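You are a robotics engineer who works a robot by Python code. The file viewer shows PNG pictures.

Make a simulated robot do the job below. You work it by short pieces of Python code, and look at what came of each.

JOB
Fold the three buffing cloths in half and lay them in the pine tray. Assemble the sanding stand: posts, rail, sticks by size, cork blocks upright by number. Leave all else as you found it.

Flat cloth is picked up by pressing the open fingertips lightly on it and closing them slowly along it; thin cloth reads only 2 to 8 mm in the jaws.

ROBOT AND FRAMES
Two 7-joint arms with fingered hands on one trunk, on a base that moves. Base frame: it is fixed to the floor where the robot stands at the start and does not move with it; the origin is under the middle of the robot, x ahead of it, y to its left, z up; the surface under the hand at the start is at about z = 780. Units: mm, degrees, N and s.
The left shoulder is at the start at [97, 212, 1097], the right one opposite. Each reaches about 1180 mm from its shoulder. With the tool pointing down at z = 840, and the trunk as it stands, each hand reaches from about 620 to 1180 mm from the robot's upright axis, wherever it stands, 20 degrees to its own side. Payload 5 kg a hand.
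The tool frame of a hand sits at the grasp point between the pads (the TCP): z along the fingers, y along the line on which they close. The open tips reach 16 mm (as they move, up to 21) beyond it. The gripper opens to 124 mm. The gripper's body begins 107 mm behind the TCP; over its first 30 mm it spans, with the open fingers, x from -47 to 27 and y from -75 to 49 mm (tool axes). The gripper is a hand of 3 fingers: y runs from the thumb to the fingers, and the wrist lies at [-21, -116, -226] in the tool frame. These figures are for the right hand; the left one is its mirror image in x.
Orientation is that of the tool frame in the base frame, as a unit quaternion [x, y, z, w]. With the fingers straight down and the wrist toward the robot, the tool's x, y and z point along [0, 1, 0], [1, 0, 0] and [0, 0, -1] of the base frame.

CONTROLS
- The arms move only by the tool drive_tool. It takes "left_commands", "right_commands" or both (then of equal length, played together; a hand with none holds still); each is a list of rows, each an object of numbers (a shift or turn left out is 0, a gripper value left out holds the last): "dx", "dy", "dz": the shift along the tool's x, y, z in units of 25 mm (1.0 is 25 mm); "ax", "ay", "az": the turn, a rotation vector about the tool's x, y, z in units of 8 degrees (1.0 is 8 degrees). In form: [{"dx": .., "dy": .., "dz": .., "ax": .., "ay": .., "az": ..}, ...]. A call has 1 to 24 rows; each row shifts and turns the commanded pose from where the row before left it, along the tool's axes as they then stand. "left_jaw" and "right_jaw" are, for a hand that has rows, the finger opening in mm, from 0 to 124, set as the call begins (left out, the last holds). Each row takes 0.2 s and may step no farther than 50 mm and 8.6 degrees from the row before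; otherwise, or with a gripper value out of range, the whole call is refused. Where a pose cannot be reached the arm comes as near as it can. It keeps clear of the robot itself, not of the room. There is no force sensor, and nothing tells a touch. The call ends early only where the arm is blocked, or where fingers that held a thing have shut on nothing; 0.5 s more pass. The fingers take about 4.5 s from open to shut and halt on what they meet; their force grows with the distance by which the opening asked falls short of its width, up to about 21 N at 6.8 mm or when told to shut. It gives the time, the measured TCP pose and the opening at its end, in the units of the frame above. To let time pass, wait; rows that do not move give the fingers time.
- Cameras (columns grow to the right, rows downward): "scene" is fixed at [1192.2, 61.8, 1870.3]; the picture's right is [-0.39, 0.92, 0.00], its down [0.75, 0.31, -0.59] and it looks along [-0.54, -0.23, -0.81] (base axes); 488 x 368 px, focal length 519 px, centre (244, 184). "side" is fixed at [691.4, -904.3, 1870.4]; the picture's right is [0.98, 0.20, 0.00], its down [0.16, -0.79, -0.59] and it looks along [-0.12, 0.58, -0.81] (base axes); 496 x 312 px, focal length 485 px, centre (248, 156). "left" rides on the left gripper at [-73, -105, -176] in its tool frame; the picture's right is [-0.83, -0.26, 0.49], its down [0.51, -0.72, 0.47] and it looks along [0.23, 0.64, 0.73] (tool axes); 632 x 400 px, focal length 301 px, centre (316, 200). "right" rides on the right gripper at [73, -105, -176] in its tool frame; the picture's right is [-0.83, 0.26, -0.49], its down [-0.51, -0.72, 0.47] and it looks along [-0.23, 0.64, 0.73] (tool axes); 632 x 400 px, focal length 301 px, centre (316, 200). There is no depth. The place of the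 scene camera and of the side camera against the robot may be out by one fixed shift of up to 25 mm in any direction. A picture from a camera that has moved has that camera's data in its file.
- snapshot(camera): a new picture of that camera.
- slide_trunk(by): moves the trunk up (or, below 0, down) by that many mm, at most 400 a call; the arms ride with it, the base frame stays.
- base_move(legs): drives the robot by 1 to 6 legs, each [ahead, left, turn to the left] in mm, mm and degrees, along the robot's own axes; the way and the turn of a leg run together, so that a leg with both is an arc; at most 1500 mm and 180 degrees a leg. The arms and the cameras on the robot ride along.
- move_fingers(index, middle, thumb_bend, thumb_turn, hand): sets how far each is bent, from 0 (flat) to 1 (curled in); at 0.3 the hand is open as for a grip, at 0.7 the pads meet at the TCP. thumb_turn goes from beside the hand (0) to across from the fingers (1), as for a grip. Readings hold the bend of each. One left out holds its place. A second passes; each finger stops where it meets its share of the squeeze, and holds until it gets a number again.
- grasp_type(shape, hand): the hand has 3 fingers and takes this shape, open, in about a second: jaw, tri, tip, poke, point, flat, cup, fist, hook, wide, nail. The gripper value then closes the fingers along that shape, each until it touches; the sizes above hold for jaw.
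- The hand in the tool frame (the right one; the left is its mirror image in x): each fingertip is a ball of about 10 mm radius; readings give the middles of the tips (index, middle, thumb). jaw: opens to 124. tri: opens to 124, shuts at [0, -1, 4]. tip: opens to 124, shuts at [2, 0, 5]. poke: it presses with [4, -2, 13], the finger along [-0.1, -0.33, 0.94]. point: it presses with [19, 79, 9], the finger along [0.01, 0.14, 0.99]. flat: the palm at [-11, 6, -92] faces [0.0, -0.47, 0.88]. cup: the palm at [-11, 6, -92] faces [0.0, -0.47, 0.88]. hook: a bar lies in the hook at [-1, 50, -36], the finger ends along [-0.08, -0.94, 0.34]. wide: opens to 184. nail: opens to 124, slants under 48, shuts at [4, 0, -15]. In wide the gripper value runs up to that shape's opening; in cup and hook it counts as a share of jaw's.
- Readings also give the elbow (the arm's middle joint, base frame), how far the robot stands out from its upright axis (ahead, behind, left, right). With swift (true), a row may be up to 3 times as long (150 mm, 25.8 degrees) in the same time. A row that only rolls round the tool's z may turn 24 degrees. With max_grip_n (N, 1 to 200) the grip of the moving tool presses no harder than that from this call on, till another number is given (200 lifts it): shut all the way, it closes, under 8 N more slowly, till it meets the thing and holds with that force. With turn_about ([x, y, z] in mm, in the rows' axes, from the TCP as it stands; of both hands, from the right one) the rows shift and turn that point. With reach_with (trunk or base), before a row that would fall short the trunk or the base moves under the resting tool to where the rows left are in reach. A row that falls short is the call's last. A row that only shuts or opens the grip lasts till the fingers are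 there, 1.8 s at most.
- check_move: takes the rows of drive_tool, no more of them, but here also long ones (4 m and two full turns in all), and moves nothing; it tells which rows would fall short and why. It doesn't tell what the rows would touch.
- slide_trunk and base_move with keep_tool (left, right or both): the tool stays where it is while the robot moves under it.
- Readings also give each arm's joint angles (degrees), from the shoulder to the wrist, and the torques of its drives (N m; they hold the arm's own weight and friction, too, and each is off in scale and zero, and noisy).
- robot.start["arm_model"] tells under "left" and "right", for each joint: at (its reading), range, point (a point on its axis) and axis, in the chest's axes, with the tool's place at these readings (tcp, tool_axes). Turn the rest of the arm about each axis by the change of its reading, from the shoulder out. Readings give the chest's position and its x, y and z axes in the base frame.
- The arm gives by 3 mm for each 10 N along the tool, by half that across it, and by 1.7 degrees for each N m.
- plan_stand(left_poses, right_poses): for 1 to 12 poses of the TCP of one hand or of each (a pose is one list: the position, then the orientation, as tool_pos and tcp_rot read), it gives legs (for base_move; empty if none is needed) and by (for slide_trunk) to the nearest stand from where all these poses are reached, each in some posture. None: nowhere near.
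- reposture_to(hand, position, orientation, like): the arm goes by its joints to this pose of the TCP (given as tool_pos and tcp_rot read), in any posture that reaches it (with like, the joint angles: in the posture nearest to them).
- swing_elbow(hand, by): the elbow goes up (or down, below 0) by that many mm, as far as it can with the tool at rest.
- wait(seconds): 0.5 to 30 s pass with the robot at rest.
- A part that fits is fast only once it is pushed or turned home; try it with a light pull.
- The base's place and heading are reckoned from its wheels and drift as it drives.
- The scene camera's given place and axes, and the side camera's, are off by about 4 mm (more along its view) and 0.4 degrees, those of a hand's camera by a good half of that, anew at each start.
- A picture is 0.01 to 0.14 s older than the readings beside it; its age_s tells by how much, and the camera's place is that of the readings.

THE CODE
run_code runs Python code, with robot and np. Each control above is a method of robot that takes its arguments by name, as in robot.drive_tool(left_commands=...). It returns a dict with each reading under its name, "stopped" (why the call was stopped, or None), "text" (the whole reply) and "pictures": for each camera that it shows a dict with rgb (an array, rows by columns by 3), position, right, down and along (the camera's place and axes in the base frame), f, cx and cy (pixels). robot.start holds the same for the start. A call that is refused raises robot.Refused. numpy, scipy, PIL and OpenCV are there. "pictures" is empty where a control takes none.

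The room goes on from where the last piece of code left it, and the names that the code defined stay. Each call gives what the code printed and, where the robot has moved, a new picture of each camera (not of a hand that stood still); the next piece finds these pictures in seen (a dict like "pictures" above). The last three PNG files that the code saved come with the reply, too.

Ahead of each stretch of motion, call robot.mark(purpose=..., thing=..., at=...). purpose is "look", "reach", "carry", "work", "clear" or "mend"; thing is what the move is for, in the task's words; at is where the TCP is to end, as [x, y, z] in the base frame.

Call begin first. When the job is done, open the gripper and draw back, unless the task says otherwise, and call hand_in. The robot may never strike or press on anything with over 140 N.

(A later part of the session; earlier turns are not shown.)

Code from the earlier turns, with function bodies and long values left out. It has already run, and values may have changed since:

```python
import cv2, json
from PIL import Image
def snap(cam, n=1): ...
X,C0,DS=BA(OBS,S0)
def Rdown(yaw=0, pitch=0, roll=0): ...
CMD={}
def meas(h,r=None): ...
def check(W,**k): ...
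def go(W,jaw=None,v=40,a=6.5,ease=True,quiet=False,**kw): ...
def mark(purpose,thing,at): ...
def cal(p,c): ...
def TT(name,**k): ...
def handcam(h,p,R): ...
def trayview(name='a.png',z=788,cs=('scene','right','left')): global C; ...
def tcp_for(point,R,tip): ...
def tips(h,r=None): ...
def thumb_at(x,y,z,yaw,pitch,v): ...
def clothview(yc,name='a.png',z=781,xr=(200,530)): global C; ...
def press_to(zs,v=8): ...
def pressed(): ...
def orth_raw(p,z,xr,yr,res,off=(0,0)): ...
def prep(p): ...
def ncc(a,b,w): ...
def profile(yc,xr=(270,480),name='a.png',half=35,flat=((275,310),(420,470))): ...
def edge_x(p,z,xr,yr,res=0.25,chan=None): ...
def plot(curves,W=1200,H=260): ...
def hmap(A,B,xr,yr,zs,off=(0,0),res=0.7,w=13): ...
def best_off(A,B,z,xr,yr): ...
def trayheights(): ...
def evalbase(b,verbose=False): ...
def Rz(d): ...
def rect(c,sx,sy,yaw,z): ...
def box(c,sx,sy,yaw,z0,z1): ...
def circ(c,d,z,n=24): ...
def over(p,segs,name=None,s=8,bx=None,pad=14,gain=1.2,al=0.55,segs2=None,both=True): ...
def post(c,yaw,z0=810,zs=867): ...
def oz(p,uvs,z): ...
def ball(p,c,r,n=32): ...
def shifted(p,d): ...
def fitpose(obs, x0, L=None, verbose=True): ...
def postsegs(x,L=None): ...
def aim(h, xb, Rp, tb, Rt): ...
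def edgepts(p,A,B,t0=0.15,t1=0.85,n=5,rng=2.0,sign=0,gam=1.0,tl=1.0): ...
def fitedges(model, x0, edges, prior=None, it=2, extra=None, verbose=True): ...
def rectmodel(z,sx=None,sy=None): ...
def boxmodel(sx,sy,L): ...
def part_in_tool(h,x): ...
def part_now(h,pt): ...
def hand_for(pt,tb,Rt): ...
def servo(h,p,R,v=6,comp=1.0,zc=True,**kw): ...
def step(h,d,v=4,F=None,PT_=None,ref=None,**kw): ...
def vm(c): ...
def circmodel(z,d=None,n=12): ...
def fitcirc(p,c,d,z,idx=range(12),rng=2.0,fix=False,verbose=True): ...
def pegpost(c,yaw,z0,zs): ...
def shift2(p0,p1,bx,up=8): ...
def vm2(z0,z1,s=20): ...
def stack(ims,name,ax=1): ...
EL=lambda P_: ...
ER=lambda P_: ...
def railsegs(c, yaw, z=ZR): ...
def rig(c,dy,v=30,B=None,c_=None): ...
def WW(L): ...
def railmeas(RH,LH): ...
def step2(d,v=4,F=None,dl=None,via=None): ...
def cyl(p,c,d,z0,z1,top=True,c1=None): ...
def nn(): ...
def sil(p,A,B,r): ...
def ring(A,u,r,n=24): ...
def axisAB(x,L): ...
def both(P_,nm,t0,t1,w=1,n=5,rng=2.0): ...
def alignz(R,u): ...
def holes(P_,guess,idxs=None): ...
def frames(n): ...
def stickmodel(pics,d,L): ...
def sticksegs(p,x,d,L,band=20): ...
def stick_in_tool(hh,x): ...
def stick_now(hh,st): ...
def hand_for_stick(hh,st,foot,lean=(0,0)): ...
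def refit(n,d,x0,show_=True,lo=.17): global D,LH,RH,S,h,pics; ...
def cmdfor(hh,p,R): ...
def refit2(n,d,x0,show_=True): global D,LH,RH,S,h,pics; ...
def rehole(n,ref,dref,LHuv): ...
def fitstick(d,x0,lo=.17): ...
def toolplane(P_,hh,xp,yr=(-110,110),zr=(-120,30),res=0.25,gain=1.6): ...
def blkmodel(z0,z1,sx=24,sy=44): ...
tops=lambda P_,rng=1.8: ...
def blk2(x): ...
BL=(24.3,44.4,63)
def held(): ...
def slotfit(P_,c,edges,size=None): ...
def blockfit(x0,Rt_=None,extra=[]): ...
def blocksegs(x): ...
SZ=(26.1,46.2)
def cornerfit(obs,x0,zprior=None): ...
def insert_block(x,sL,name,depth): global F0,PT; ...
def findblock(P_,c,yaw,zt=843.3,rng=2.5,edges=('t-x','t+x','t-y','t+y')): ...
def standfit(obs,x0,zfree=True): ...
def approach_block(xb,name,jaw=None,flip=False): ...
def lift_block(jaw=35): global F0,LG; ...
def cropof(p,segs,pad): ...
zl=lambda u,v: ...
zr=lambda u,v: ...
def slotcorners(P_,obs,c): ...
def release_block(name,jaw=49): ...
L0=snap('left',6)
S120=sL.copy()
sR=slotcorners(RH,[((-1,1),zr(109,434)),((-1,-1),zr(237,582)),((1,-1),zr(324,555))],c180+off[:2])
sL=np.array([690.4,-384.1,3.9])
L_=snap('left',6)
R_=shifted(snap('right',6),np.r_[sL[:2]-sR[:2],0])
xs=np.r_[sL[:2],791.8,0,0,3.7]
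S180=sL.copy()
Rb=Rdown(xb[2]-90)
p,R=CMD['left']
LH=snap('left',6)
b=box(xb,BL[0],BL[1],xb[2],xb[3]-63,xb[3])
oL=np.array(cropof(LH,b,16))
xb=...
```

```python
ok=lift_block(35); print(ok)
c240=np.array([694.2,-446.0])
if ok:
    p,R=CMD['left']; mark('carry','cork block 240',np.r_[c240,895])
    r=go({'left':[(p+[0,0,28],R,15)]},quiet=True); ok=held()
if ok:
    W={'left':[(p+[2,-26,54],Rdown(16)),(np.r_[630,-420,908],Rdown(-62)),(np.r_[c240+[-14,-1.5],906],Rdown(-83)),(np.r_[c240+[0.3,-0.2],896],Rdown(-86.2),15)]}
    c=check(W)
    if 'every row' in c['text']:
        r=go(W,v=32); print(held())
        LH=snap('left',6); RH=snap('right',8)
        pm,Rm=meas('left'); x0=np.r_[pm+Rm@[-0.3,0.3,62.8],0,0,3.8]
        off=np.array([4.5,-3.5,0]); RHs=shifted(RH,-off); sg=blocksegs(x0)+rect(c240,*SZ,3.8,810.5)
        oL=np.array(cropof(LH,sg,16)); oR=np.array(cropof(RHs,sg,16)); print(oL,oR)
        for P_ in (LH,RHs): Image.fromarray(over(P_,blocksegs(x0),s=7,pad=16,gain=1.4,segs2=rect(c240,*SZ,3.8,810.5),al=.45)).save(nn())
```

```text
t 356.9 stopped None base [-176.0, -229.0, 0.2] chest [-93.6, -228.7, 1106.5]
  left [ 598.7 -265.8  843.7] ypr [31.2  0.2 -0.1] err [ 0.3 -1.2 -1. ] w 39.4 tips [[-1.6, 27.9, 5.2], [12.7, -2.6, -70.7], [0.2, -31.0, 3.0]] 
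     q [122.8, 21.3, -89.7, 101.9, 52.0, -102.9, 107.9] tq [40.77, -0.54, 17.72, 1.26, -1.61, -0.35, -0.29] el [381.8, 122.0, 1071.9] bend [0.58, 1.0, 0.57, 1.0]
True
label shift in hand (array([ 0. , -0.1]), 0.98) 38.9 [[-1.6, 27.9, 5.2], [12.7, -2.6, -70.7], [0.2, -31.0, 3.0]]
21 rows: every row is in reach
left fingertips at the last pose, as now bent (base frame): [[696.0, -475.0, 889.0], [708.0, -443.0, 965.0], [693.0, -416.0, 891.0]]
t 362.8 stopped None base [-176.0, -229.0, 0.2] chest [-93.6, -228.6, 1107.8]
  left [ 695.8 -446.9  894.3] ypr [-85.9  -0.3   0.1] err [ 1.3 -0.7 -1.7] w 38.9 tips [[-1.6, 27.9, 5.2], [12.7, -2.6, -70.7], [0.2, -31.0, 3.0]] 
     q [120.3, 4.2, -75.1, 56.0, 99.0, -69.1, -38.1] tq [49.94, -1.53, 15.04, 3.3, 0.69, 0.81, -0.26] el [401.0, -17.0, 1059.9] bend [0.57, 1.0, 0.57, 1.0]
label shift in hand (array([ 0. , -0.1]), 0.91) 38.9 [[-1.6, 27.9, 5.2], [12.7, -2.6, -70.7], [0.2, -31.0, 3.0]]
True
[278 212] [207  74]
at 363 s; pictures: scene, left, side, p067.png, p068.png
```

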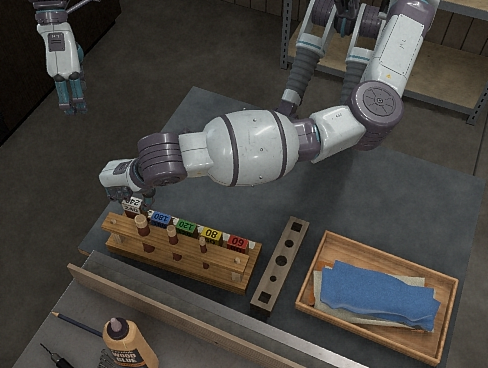

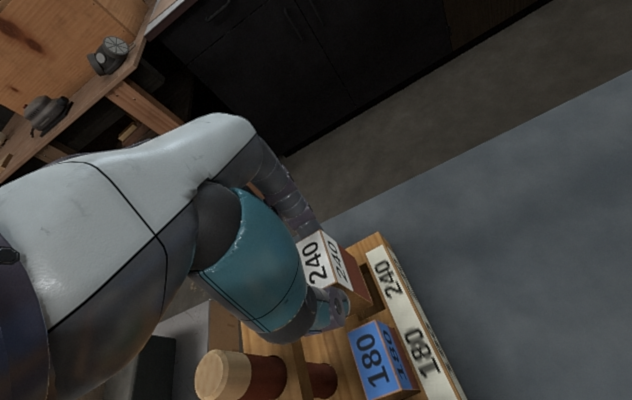

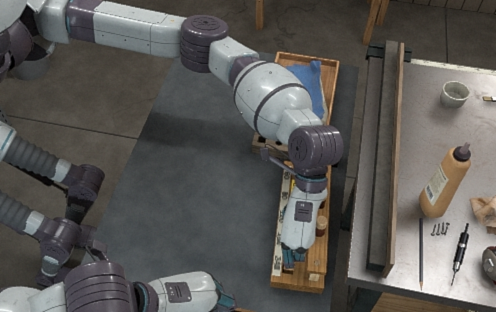

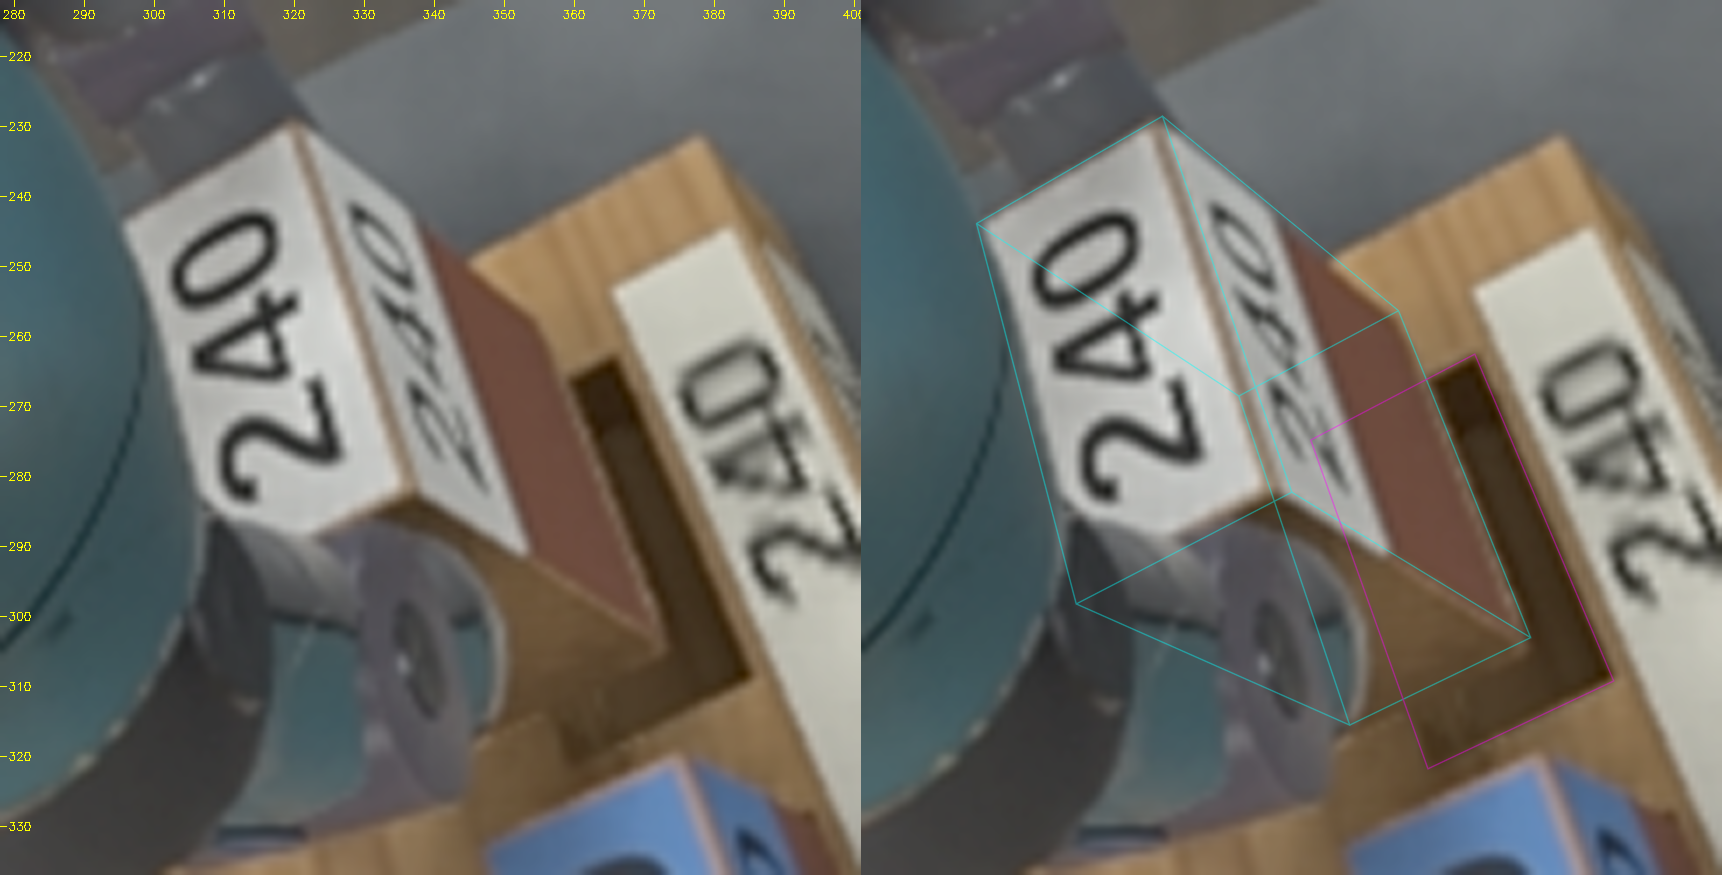

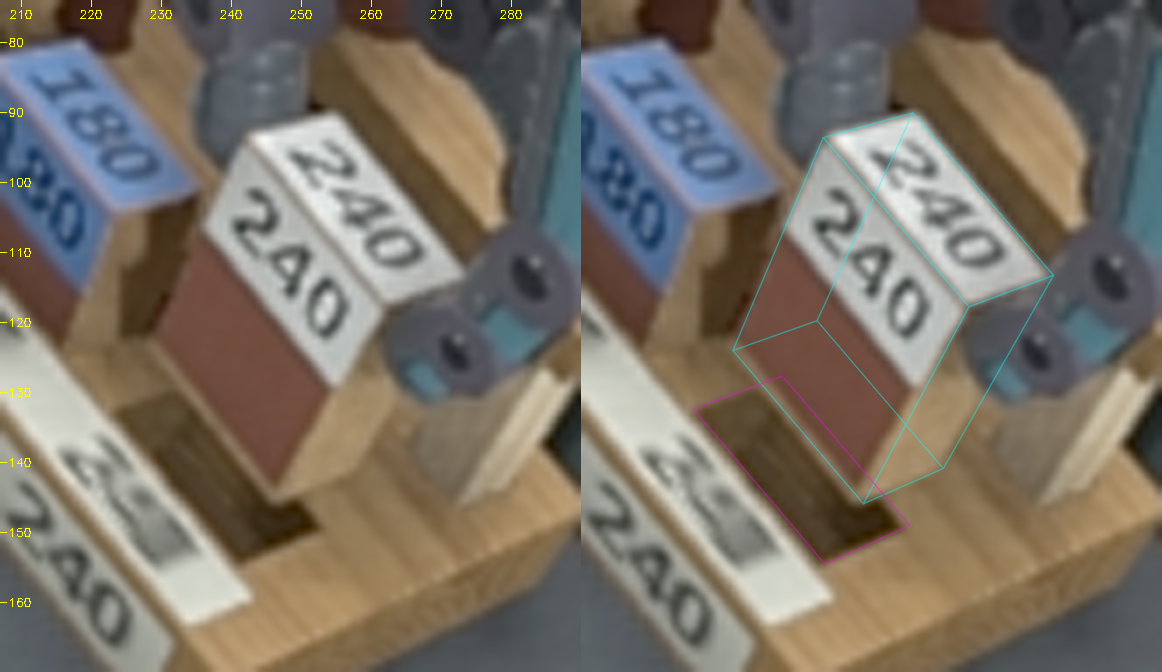

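```python
sL=slotfit(LH,c240,[('-x',dict(rng=1.5)),('+y',dict(rng=2,t0=0.1,t1=0.7)),('-y',dict(t0=0.03,t1=0.2,rng=2))],size=SZ)
sL2=slotcorners(LH,[((-1,-1),zl(614,356)),((-1,1),zl(753,678)),((1,1),zl(569,768))],c240)
sR=slotcorners(RH,[((-1,1),zr(110,412)),((-1,-1),zr(240,566)),((1,-1),zr(324,526))],c240+off[:2])
R2=shifted(RH,np.r_[sL[:2]-sR[:2],0]); print(sR[:2]-sL[:2])
obsL=[(LH,(-1,-1,1),zl(297,117)),(LH,(-1,1,1),zl(418,491)),(LH,(1,-1,1),zl(118,224)),(LH,(-1,-1,0),zl(535,319)),(LH,(-1,1,0),zl(668,650))]
x=cornerfit(obsL+[(R2,(-1,1,1),zr(245,134)),(R2,(1,1,1),zr(335,111)),(R2,(-1,-1,1),zr(387,307)),(R2,(-1,-1,0),zr(277,502)),(R2,(-1,1,0),zr(148,346)),(R2,(1,-1,0),zr(358,470))],x0)
xl=cornerfit(obsL,x0,zprior=1)
print(x0, part_in_tool('left',x)[0])
```

```text
[693.78, -446.05, 3.49] | -x:5 -0.00/0.05 +y:5 -0.05/0.11 -y:5 -0.05/0.05
[ 694.1 -446.     4.1] [-0.1 -0.3  0.1  0.2 -0.1  0.1  0.1]
[ 697.6 -449.6    3.8] [-0.2 -0.2  0.1  0.   0.2  0.1  0. ]
[ 3.8 -3.6]
[ 696.  -445.8  831.7    1.2    0.2    3.3] res [ 0.2  0.1  0.2  0.2 -0.7 -0.1  0.6  0.1 -0.2 -0.3 -0.1  0.3 -0.   0.2  0.   0.3  0.  -0.1  0.2 -0.2 -0.  -0.4  0. ]
[ 696.2 -445.8  831.5    1.3    0.1    3.5] res [ 0.2  0.1  0.2 -0.  -0.7 -0.   0.5  0.3 -0.3 -0.3 -0. ]
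[ 695.6 -446.8  831.5    0.     0.     3.8] [ 0.1 -0.7 62.6]
at 363 s; pictures: none, as the robot has not moved
```

```python
x=np.array([696.05,-445.8,831.6,1.1,0.15,3.4]); sL=np.array([693.9,-446.0,3.85])
ok,e=insert_block(x,sL,'cork block 240',8.3); print(ok,e)
```

```text
at rim [-0.2  0.4  1.3] [0.1 0.1 3.4]
in [-0.8  0.1 -7.6] [0.1 0.1 3.5] err [ 0.7 -0.3 -1.7] F [0.7 1.1 1.7]
label shift in hand (array([0.2, 0.2]), 0.92) 38.3 [[-1.6, 27.9, 5.2], [12.7, -2.6, -70.7], [0.4, -30.5, 4.5]]
True [ 0.7 -0.3 -1.7]
at 365 s; pictures: scene, left, side, p069.png
```

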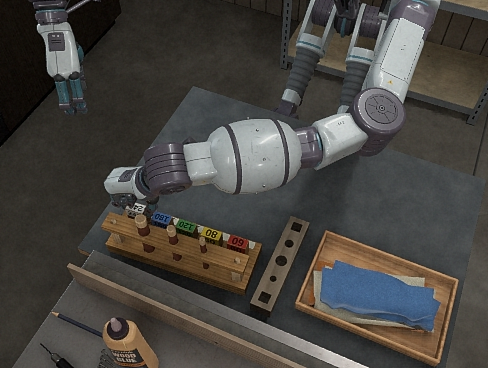

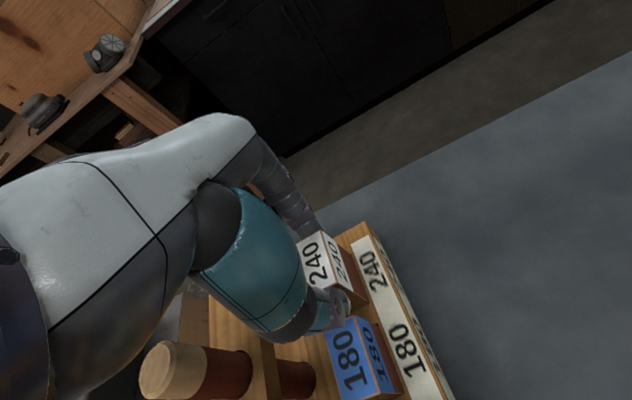

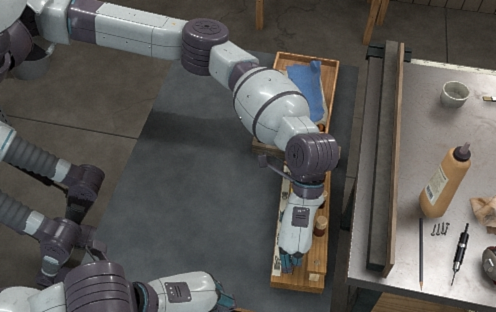

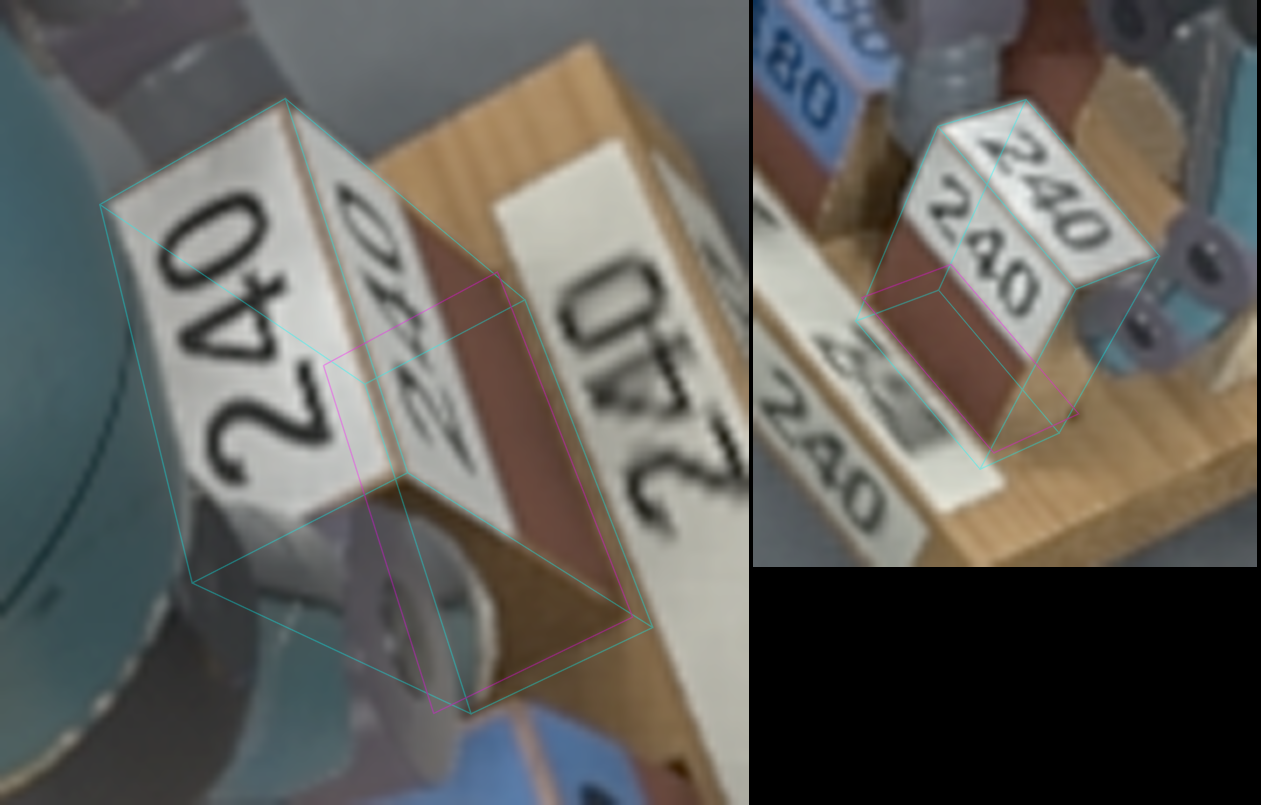

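```python
r=release_block('cork block 240',49.5)
L_=snap('left',6); R_=shifted(snap('right',8),np.r_[sL[:2]-sR[:2],0])
xs=np.r_[sL[:2],791.8,0,0,3.7]; S240=sL.copy()
stack([over(P_,blocksegs(xs),s=6,pad=24,gain=1.4,al=.35,both=False) for P_ in (L_,R_)],nn())
```

```text
t 367.1 stopped None base [-176.0, -229.0, 0.2] chest [-93.7, -228.6, 1106.8]
  left [ 693.  -448.9  886.2] ypr [-85.9   0.7   0.1] err [ 0.7 -0.8 -1.1] w 48.1 tips [[-0.6, 34.6, 5.7], [13.4, -5.2, -62.4], [-0.3, -36.1, 4.3]] 
     q [119.5, 4.8, -75.2, 57.1, 99.3, -67.8, -38.0] tq [48.06, -3.4, 14.46, 3.7, 0.38, 0.69, -0.21] el [401.1, -13.0, 1053.1] bend [0.53, 0.96, 0.54, 1.0]
at 367 s; pictures: scene, left, side, p070.png
```

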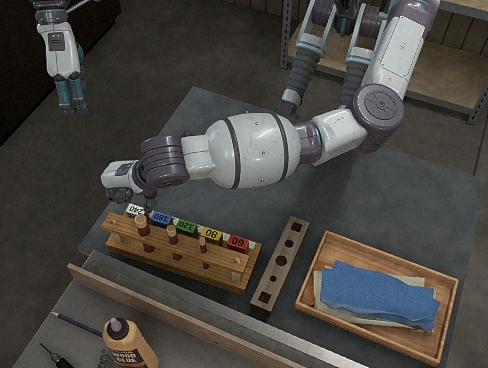

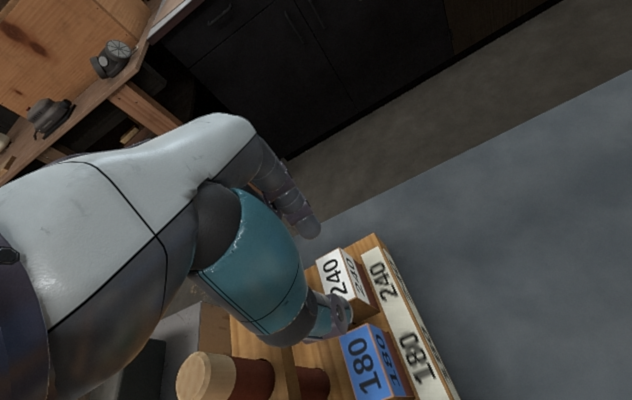

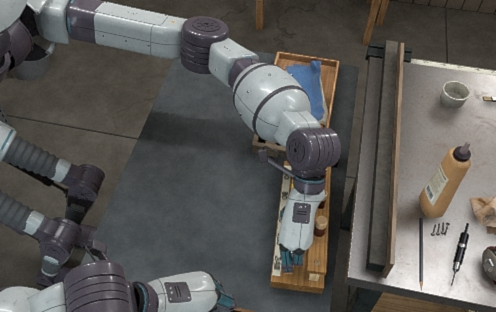

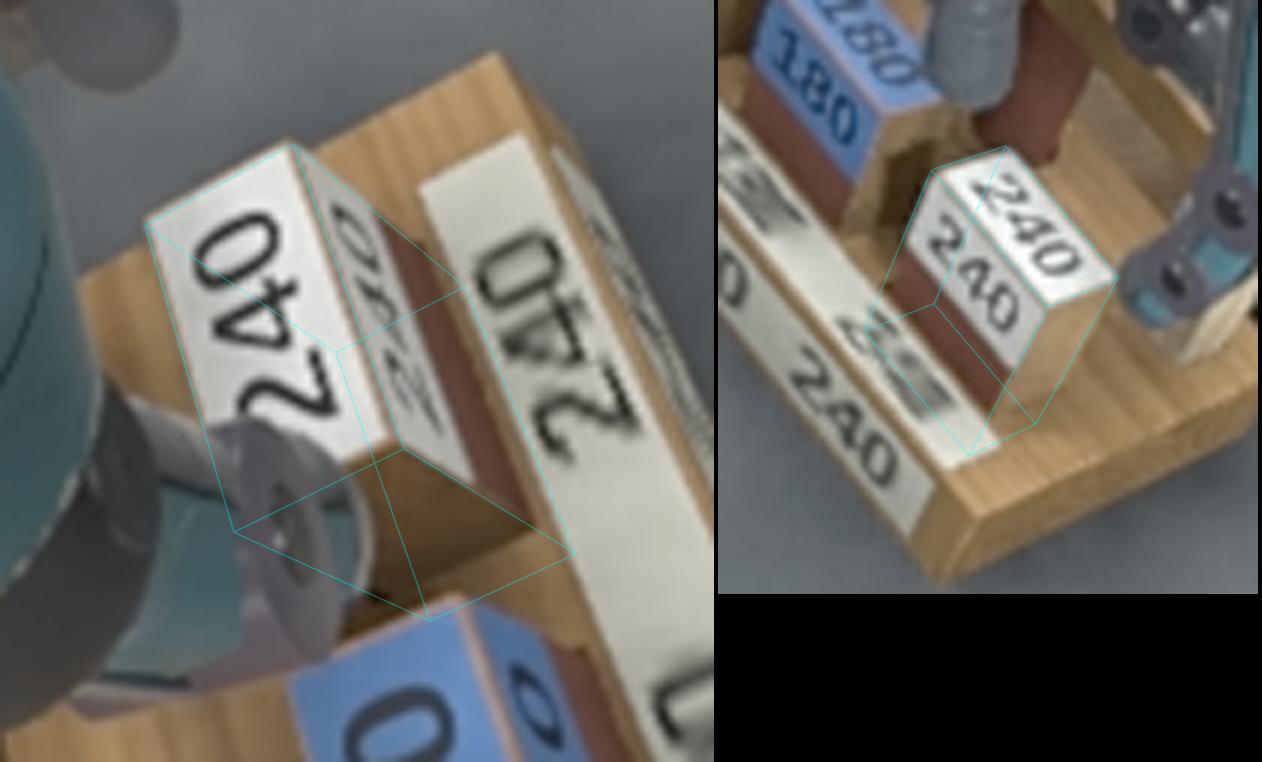

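```python
p,R=CMD['left']
W={'left':[(p+[-28,2,34],Rdown(-82)),(np.r_[575,-350,985],Rdown(-48)),(np.r_[520,-190,1010],Rdown(-12))]}
c=check(W)
if 'every row' in c['text']:
    mark('clear','sanding stand',[520,-190,1010])
    r=go(W,jaw=100,v=38)
    LF=snap('left',8); RF=snap('right',8); SF=cal(snap('scene',10),'scene'); DF=cal(snap('side',10),'side')
    def up(p,bx,s,g=1.5):
        x0,y0,x1,y1=bx; im=np.clip(255*(p['rgb'][y0:y1,x0:x1]/255.)**(1/g),0,255).astype(np.uint8); return cv2.resize(im,None,fx=s,fy=s,interpolation=cv2.INTER_CUBIC)
    Image.fromarray(up(SF,(80,170,470,368),4)).save(nn())
    Image.fromarray(up(DF,(230,40,370,305),4.5)).save(nn())
    Image.fromarray(up(LF,(150,60,632,400),3)).save(nn())
```

```text
14 rows: every row is in reach
left fingertips at the last pose, as now bent (base frame): [[554.0, -199.0, 1004.0], [518.0, -178.0, 1070.0], [485.0, -184.0, 1005.0]]
t 370.5 stopped None base [-176.0, -229.0, 0.2] chest [-94.3, -228.9, 1111.7]
  left [ 520.2 -191.2 1008.8] ypr [-12.    0.2   0.1] err [ 0.2 -1.2 -1.2] w 102.9 tips [[-0.2, 60.5, 5.0], [12.4, -4.4, -57.1], [-0.1, -61.4, 3.6]] 
     q [134.4, 42.0, -82.6, 120.1, 68.4, -83.4, 67.0] tq [33.94, -2.27, 16.14, -2.89, -1.16, 0.47, -0.26] el [297.0, 276.0, 1163.9] bend [0.36, 0.93, 0.37, 0.98]
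at 371 s; pictures: scene, left, side, p071.png, p072.png, p073.png
```

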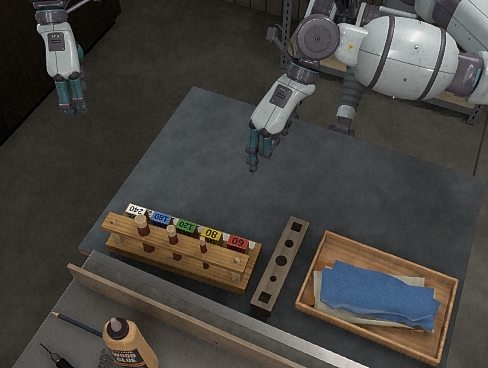

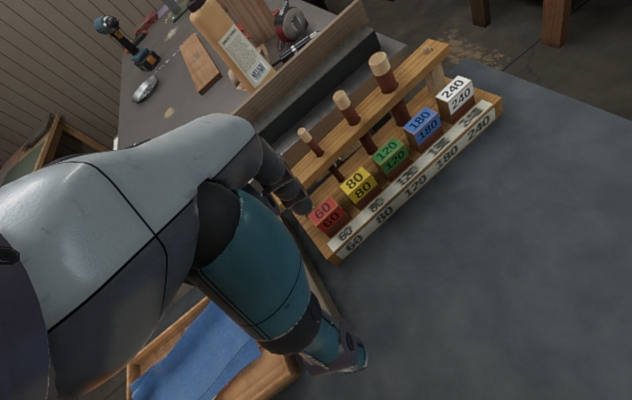

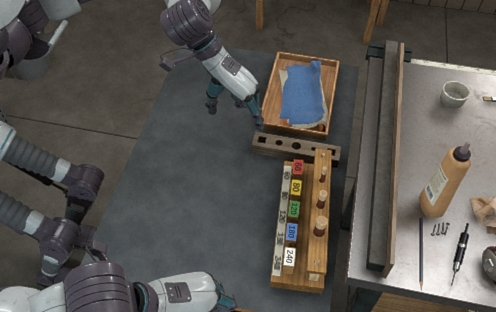

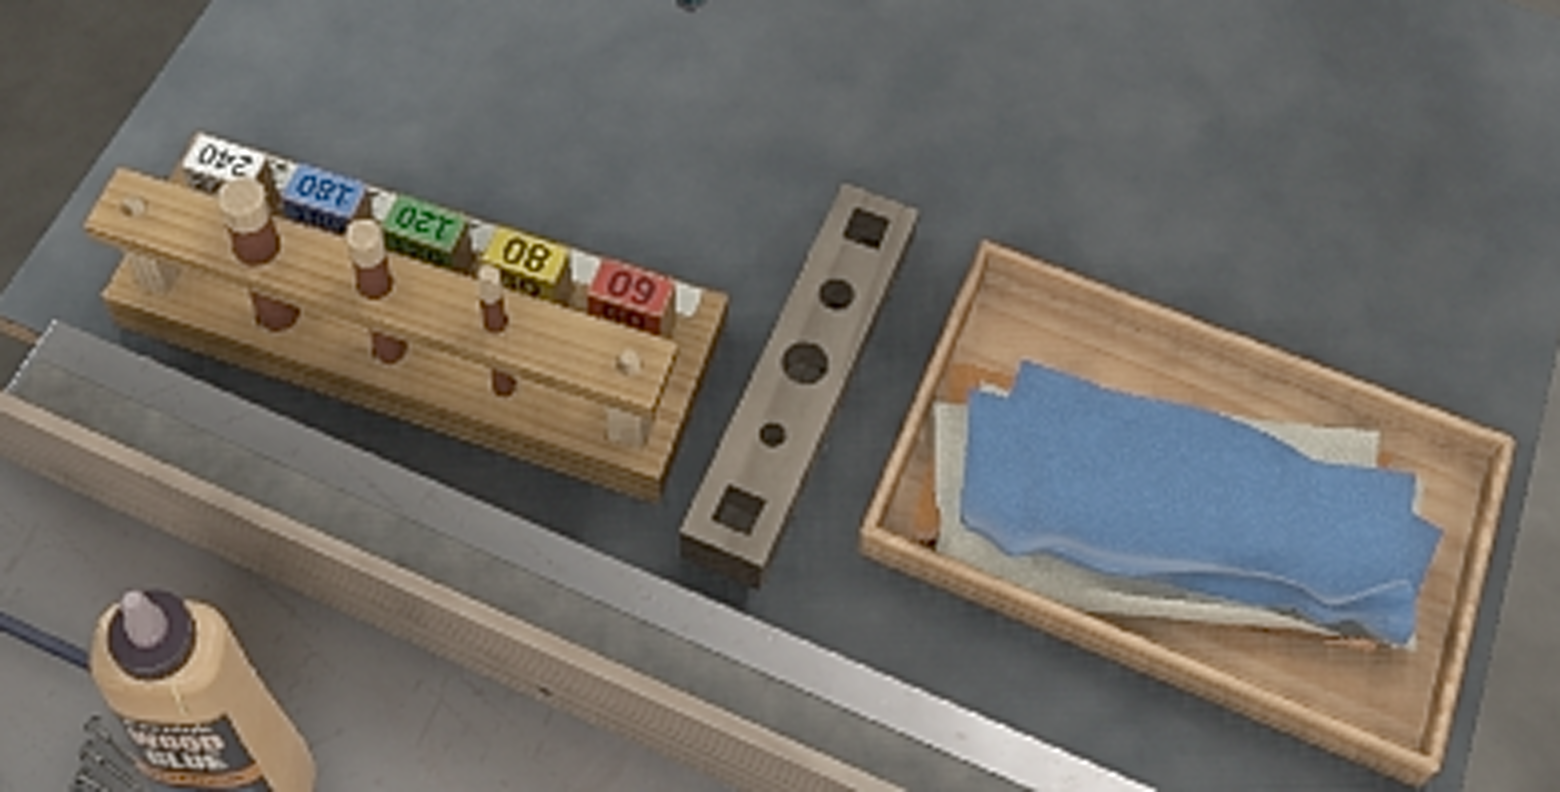

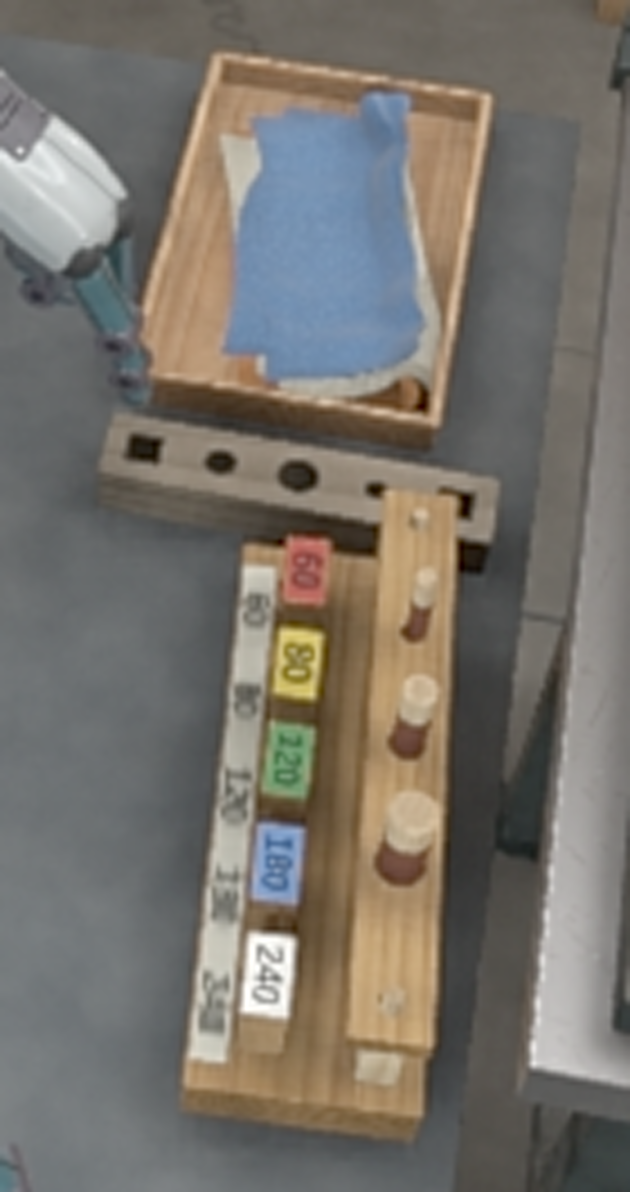

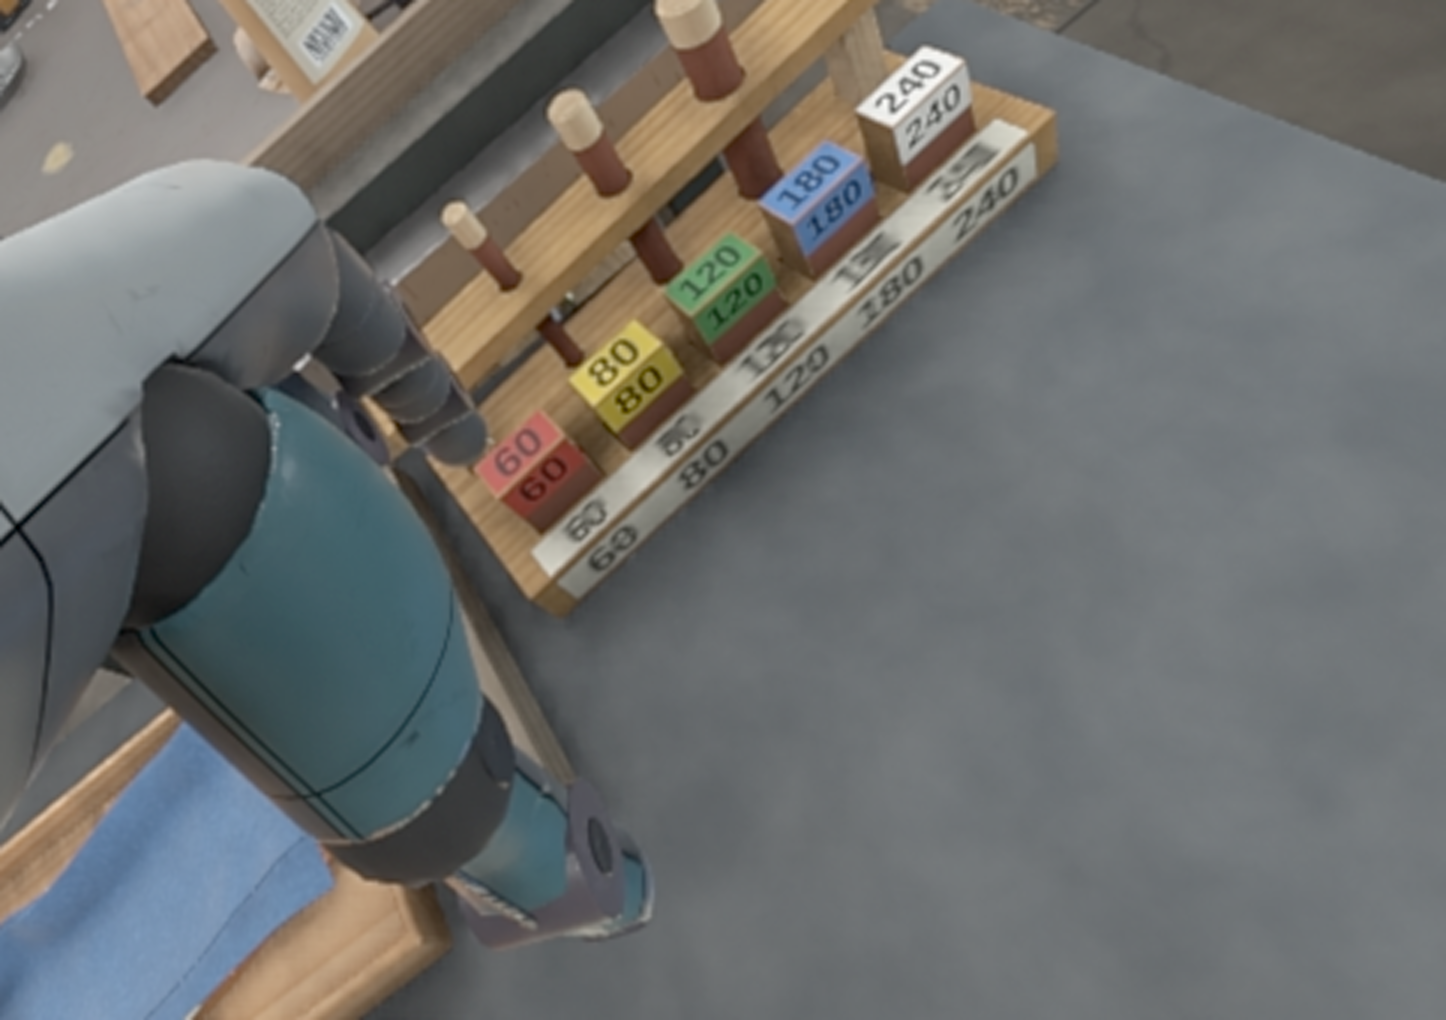

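```python
print(type(C0), C0.keys() if isinstance(C0,dict) else '')
a=C0['scene']; b=C0['side']
stack([np.vstack([up(a,(0,0,488,368),1.7),up(SF,(0,0,488,368),1.7)]),np.vstack([up(b,(0,0,496,312),1.7),up(DF,(0,0,496,312),1.7)])],nn())
slots=[(679.8,-198.6),(682.9,-260.5),tuple(S120[:2]),tuple(S180[:2]),tuple(S240[:2])]
segs=[]
for s in slots: segs+=box(np.array(s)+[3,0.5],BL[0],BL[1],3.7,810.5,854.8)
Image.fromarray(over(LF,segs,s=6,pad=14,gain=1.4,al=.4,both=False)).save(nn())
```

```text
<class 'dict'> dict_keys(['scene', 'side', 'right', 'left'])
at 371 s; pictures: p074.png, p075.png
```

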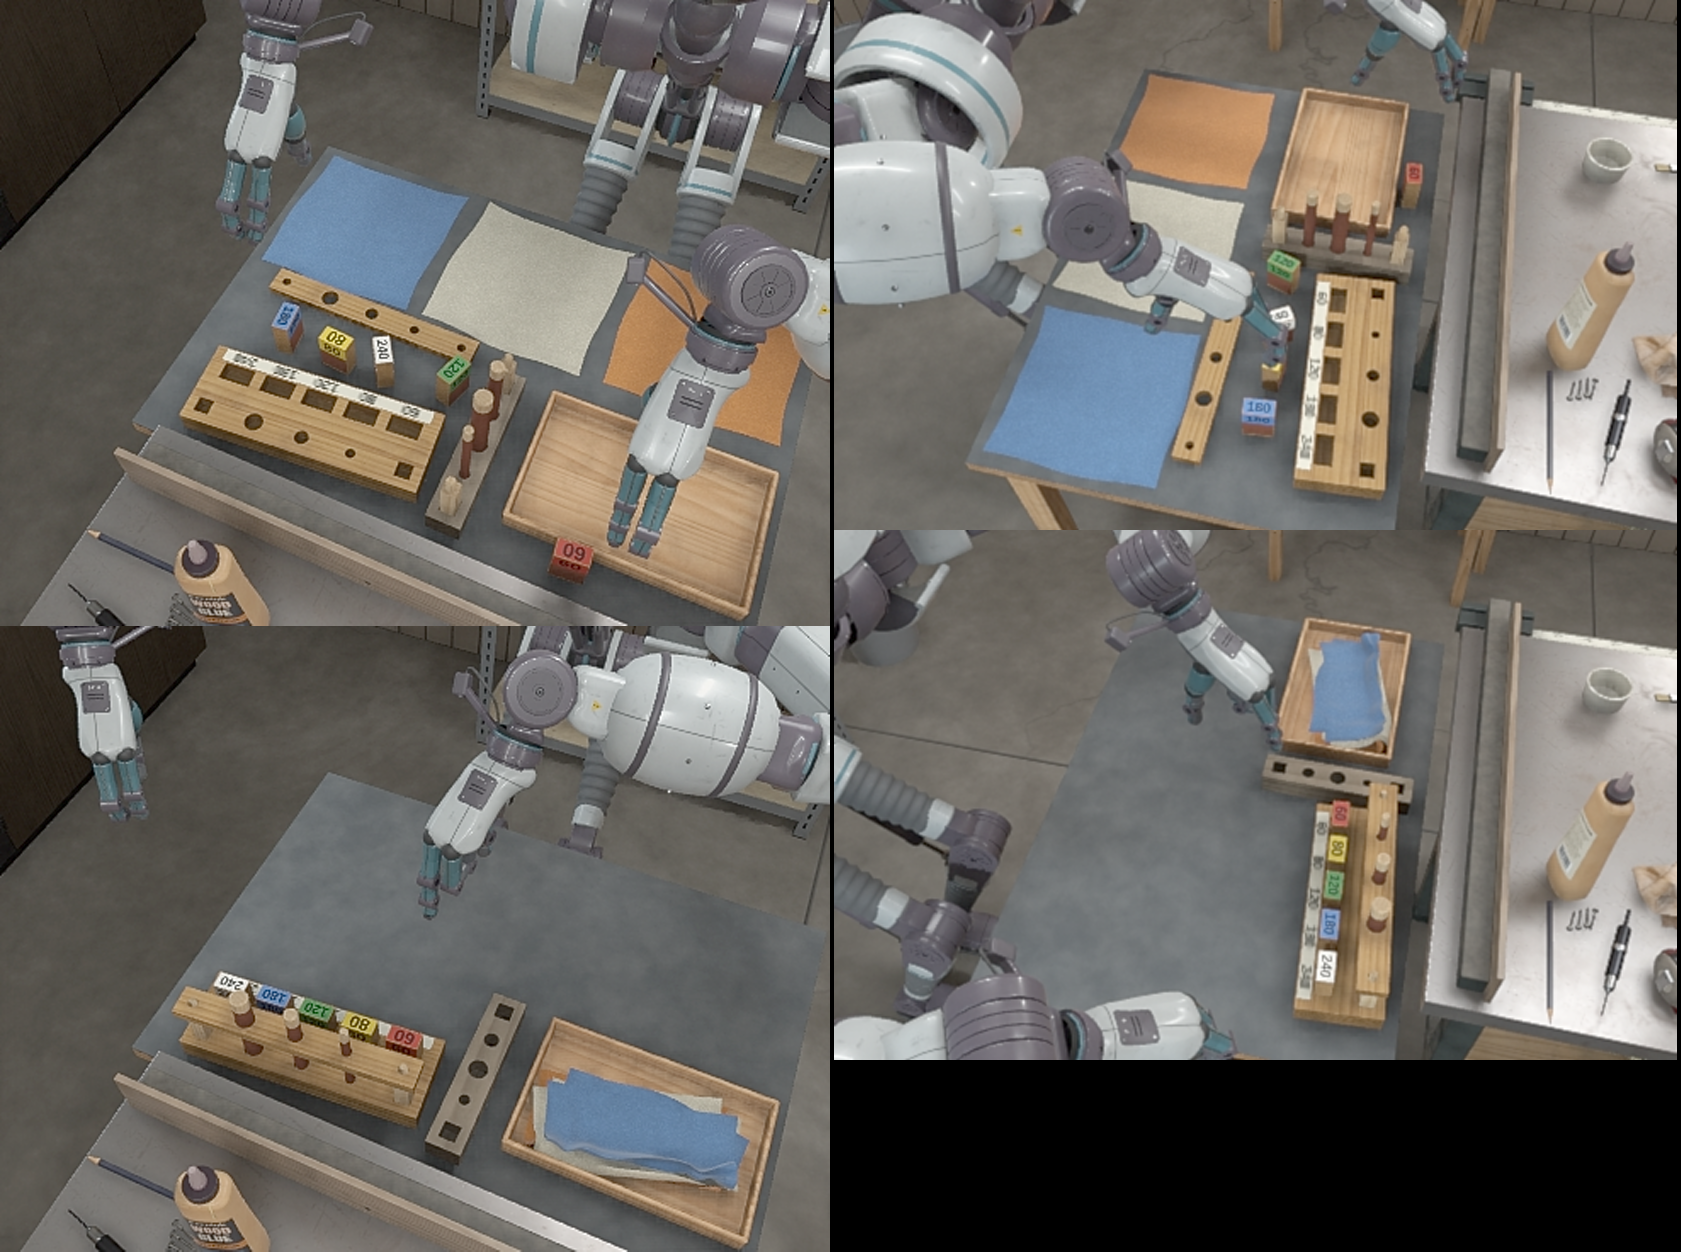

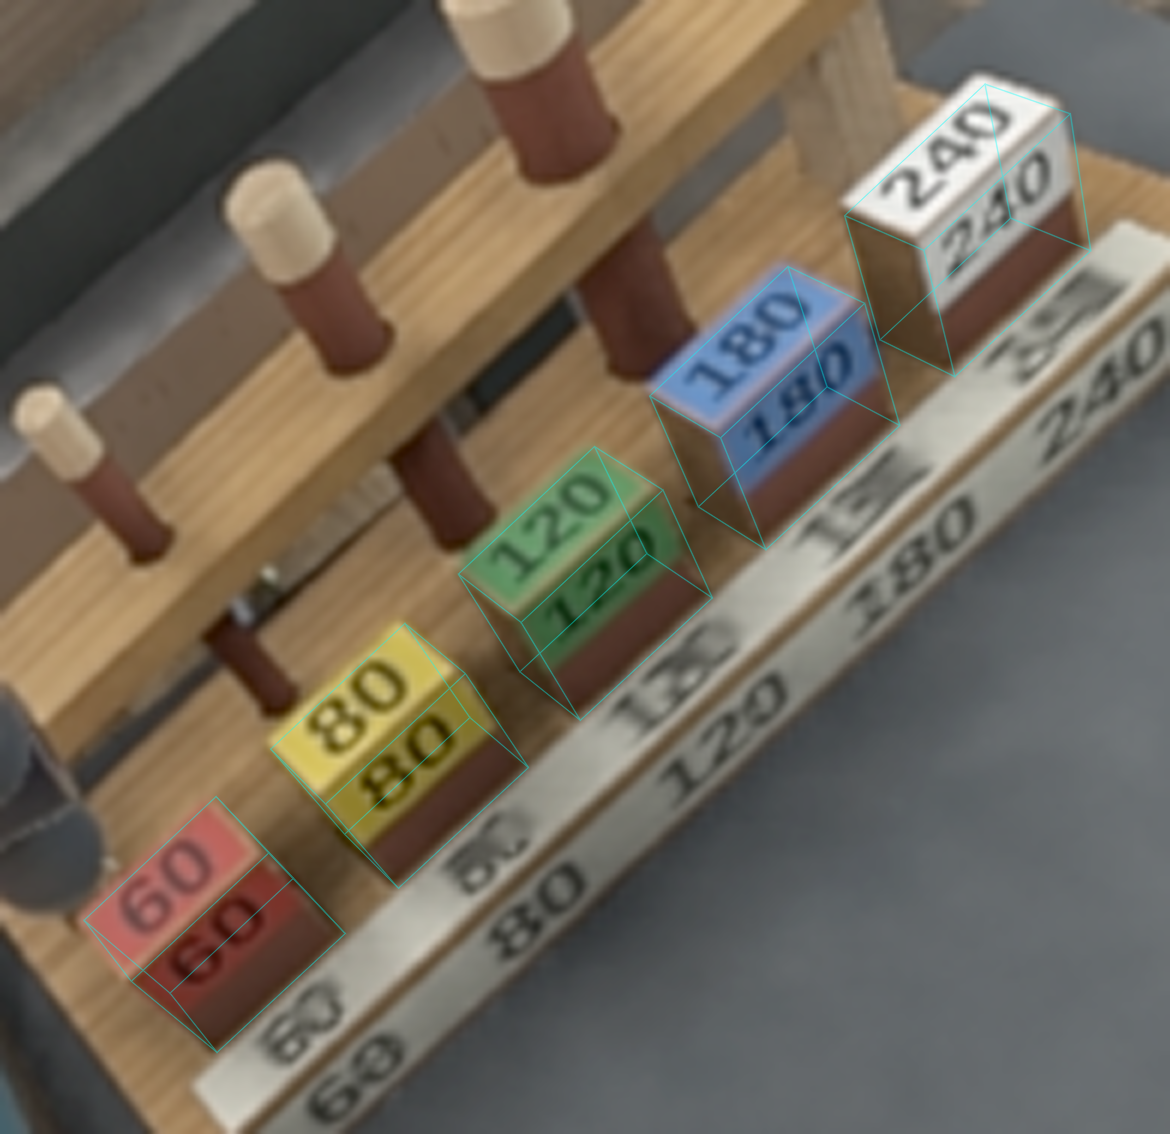

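Request:
hand_in()

```text
Handed in.
```

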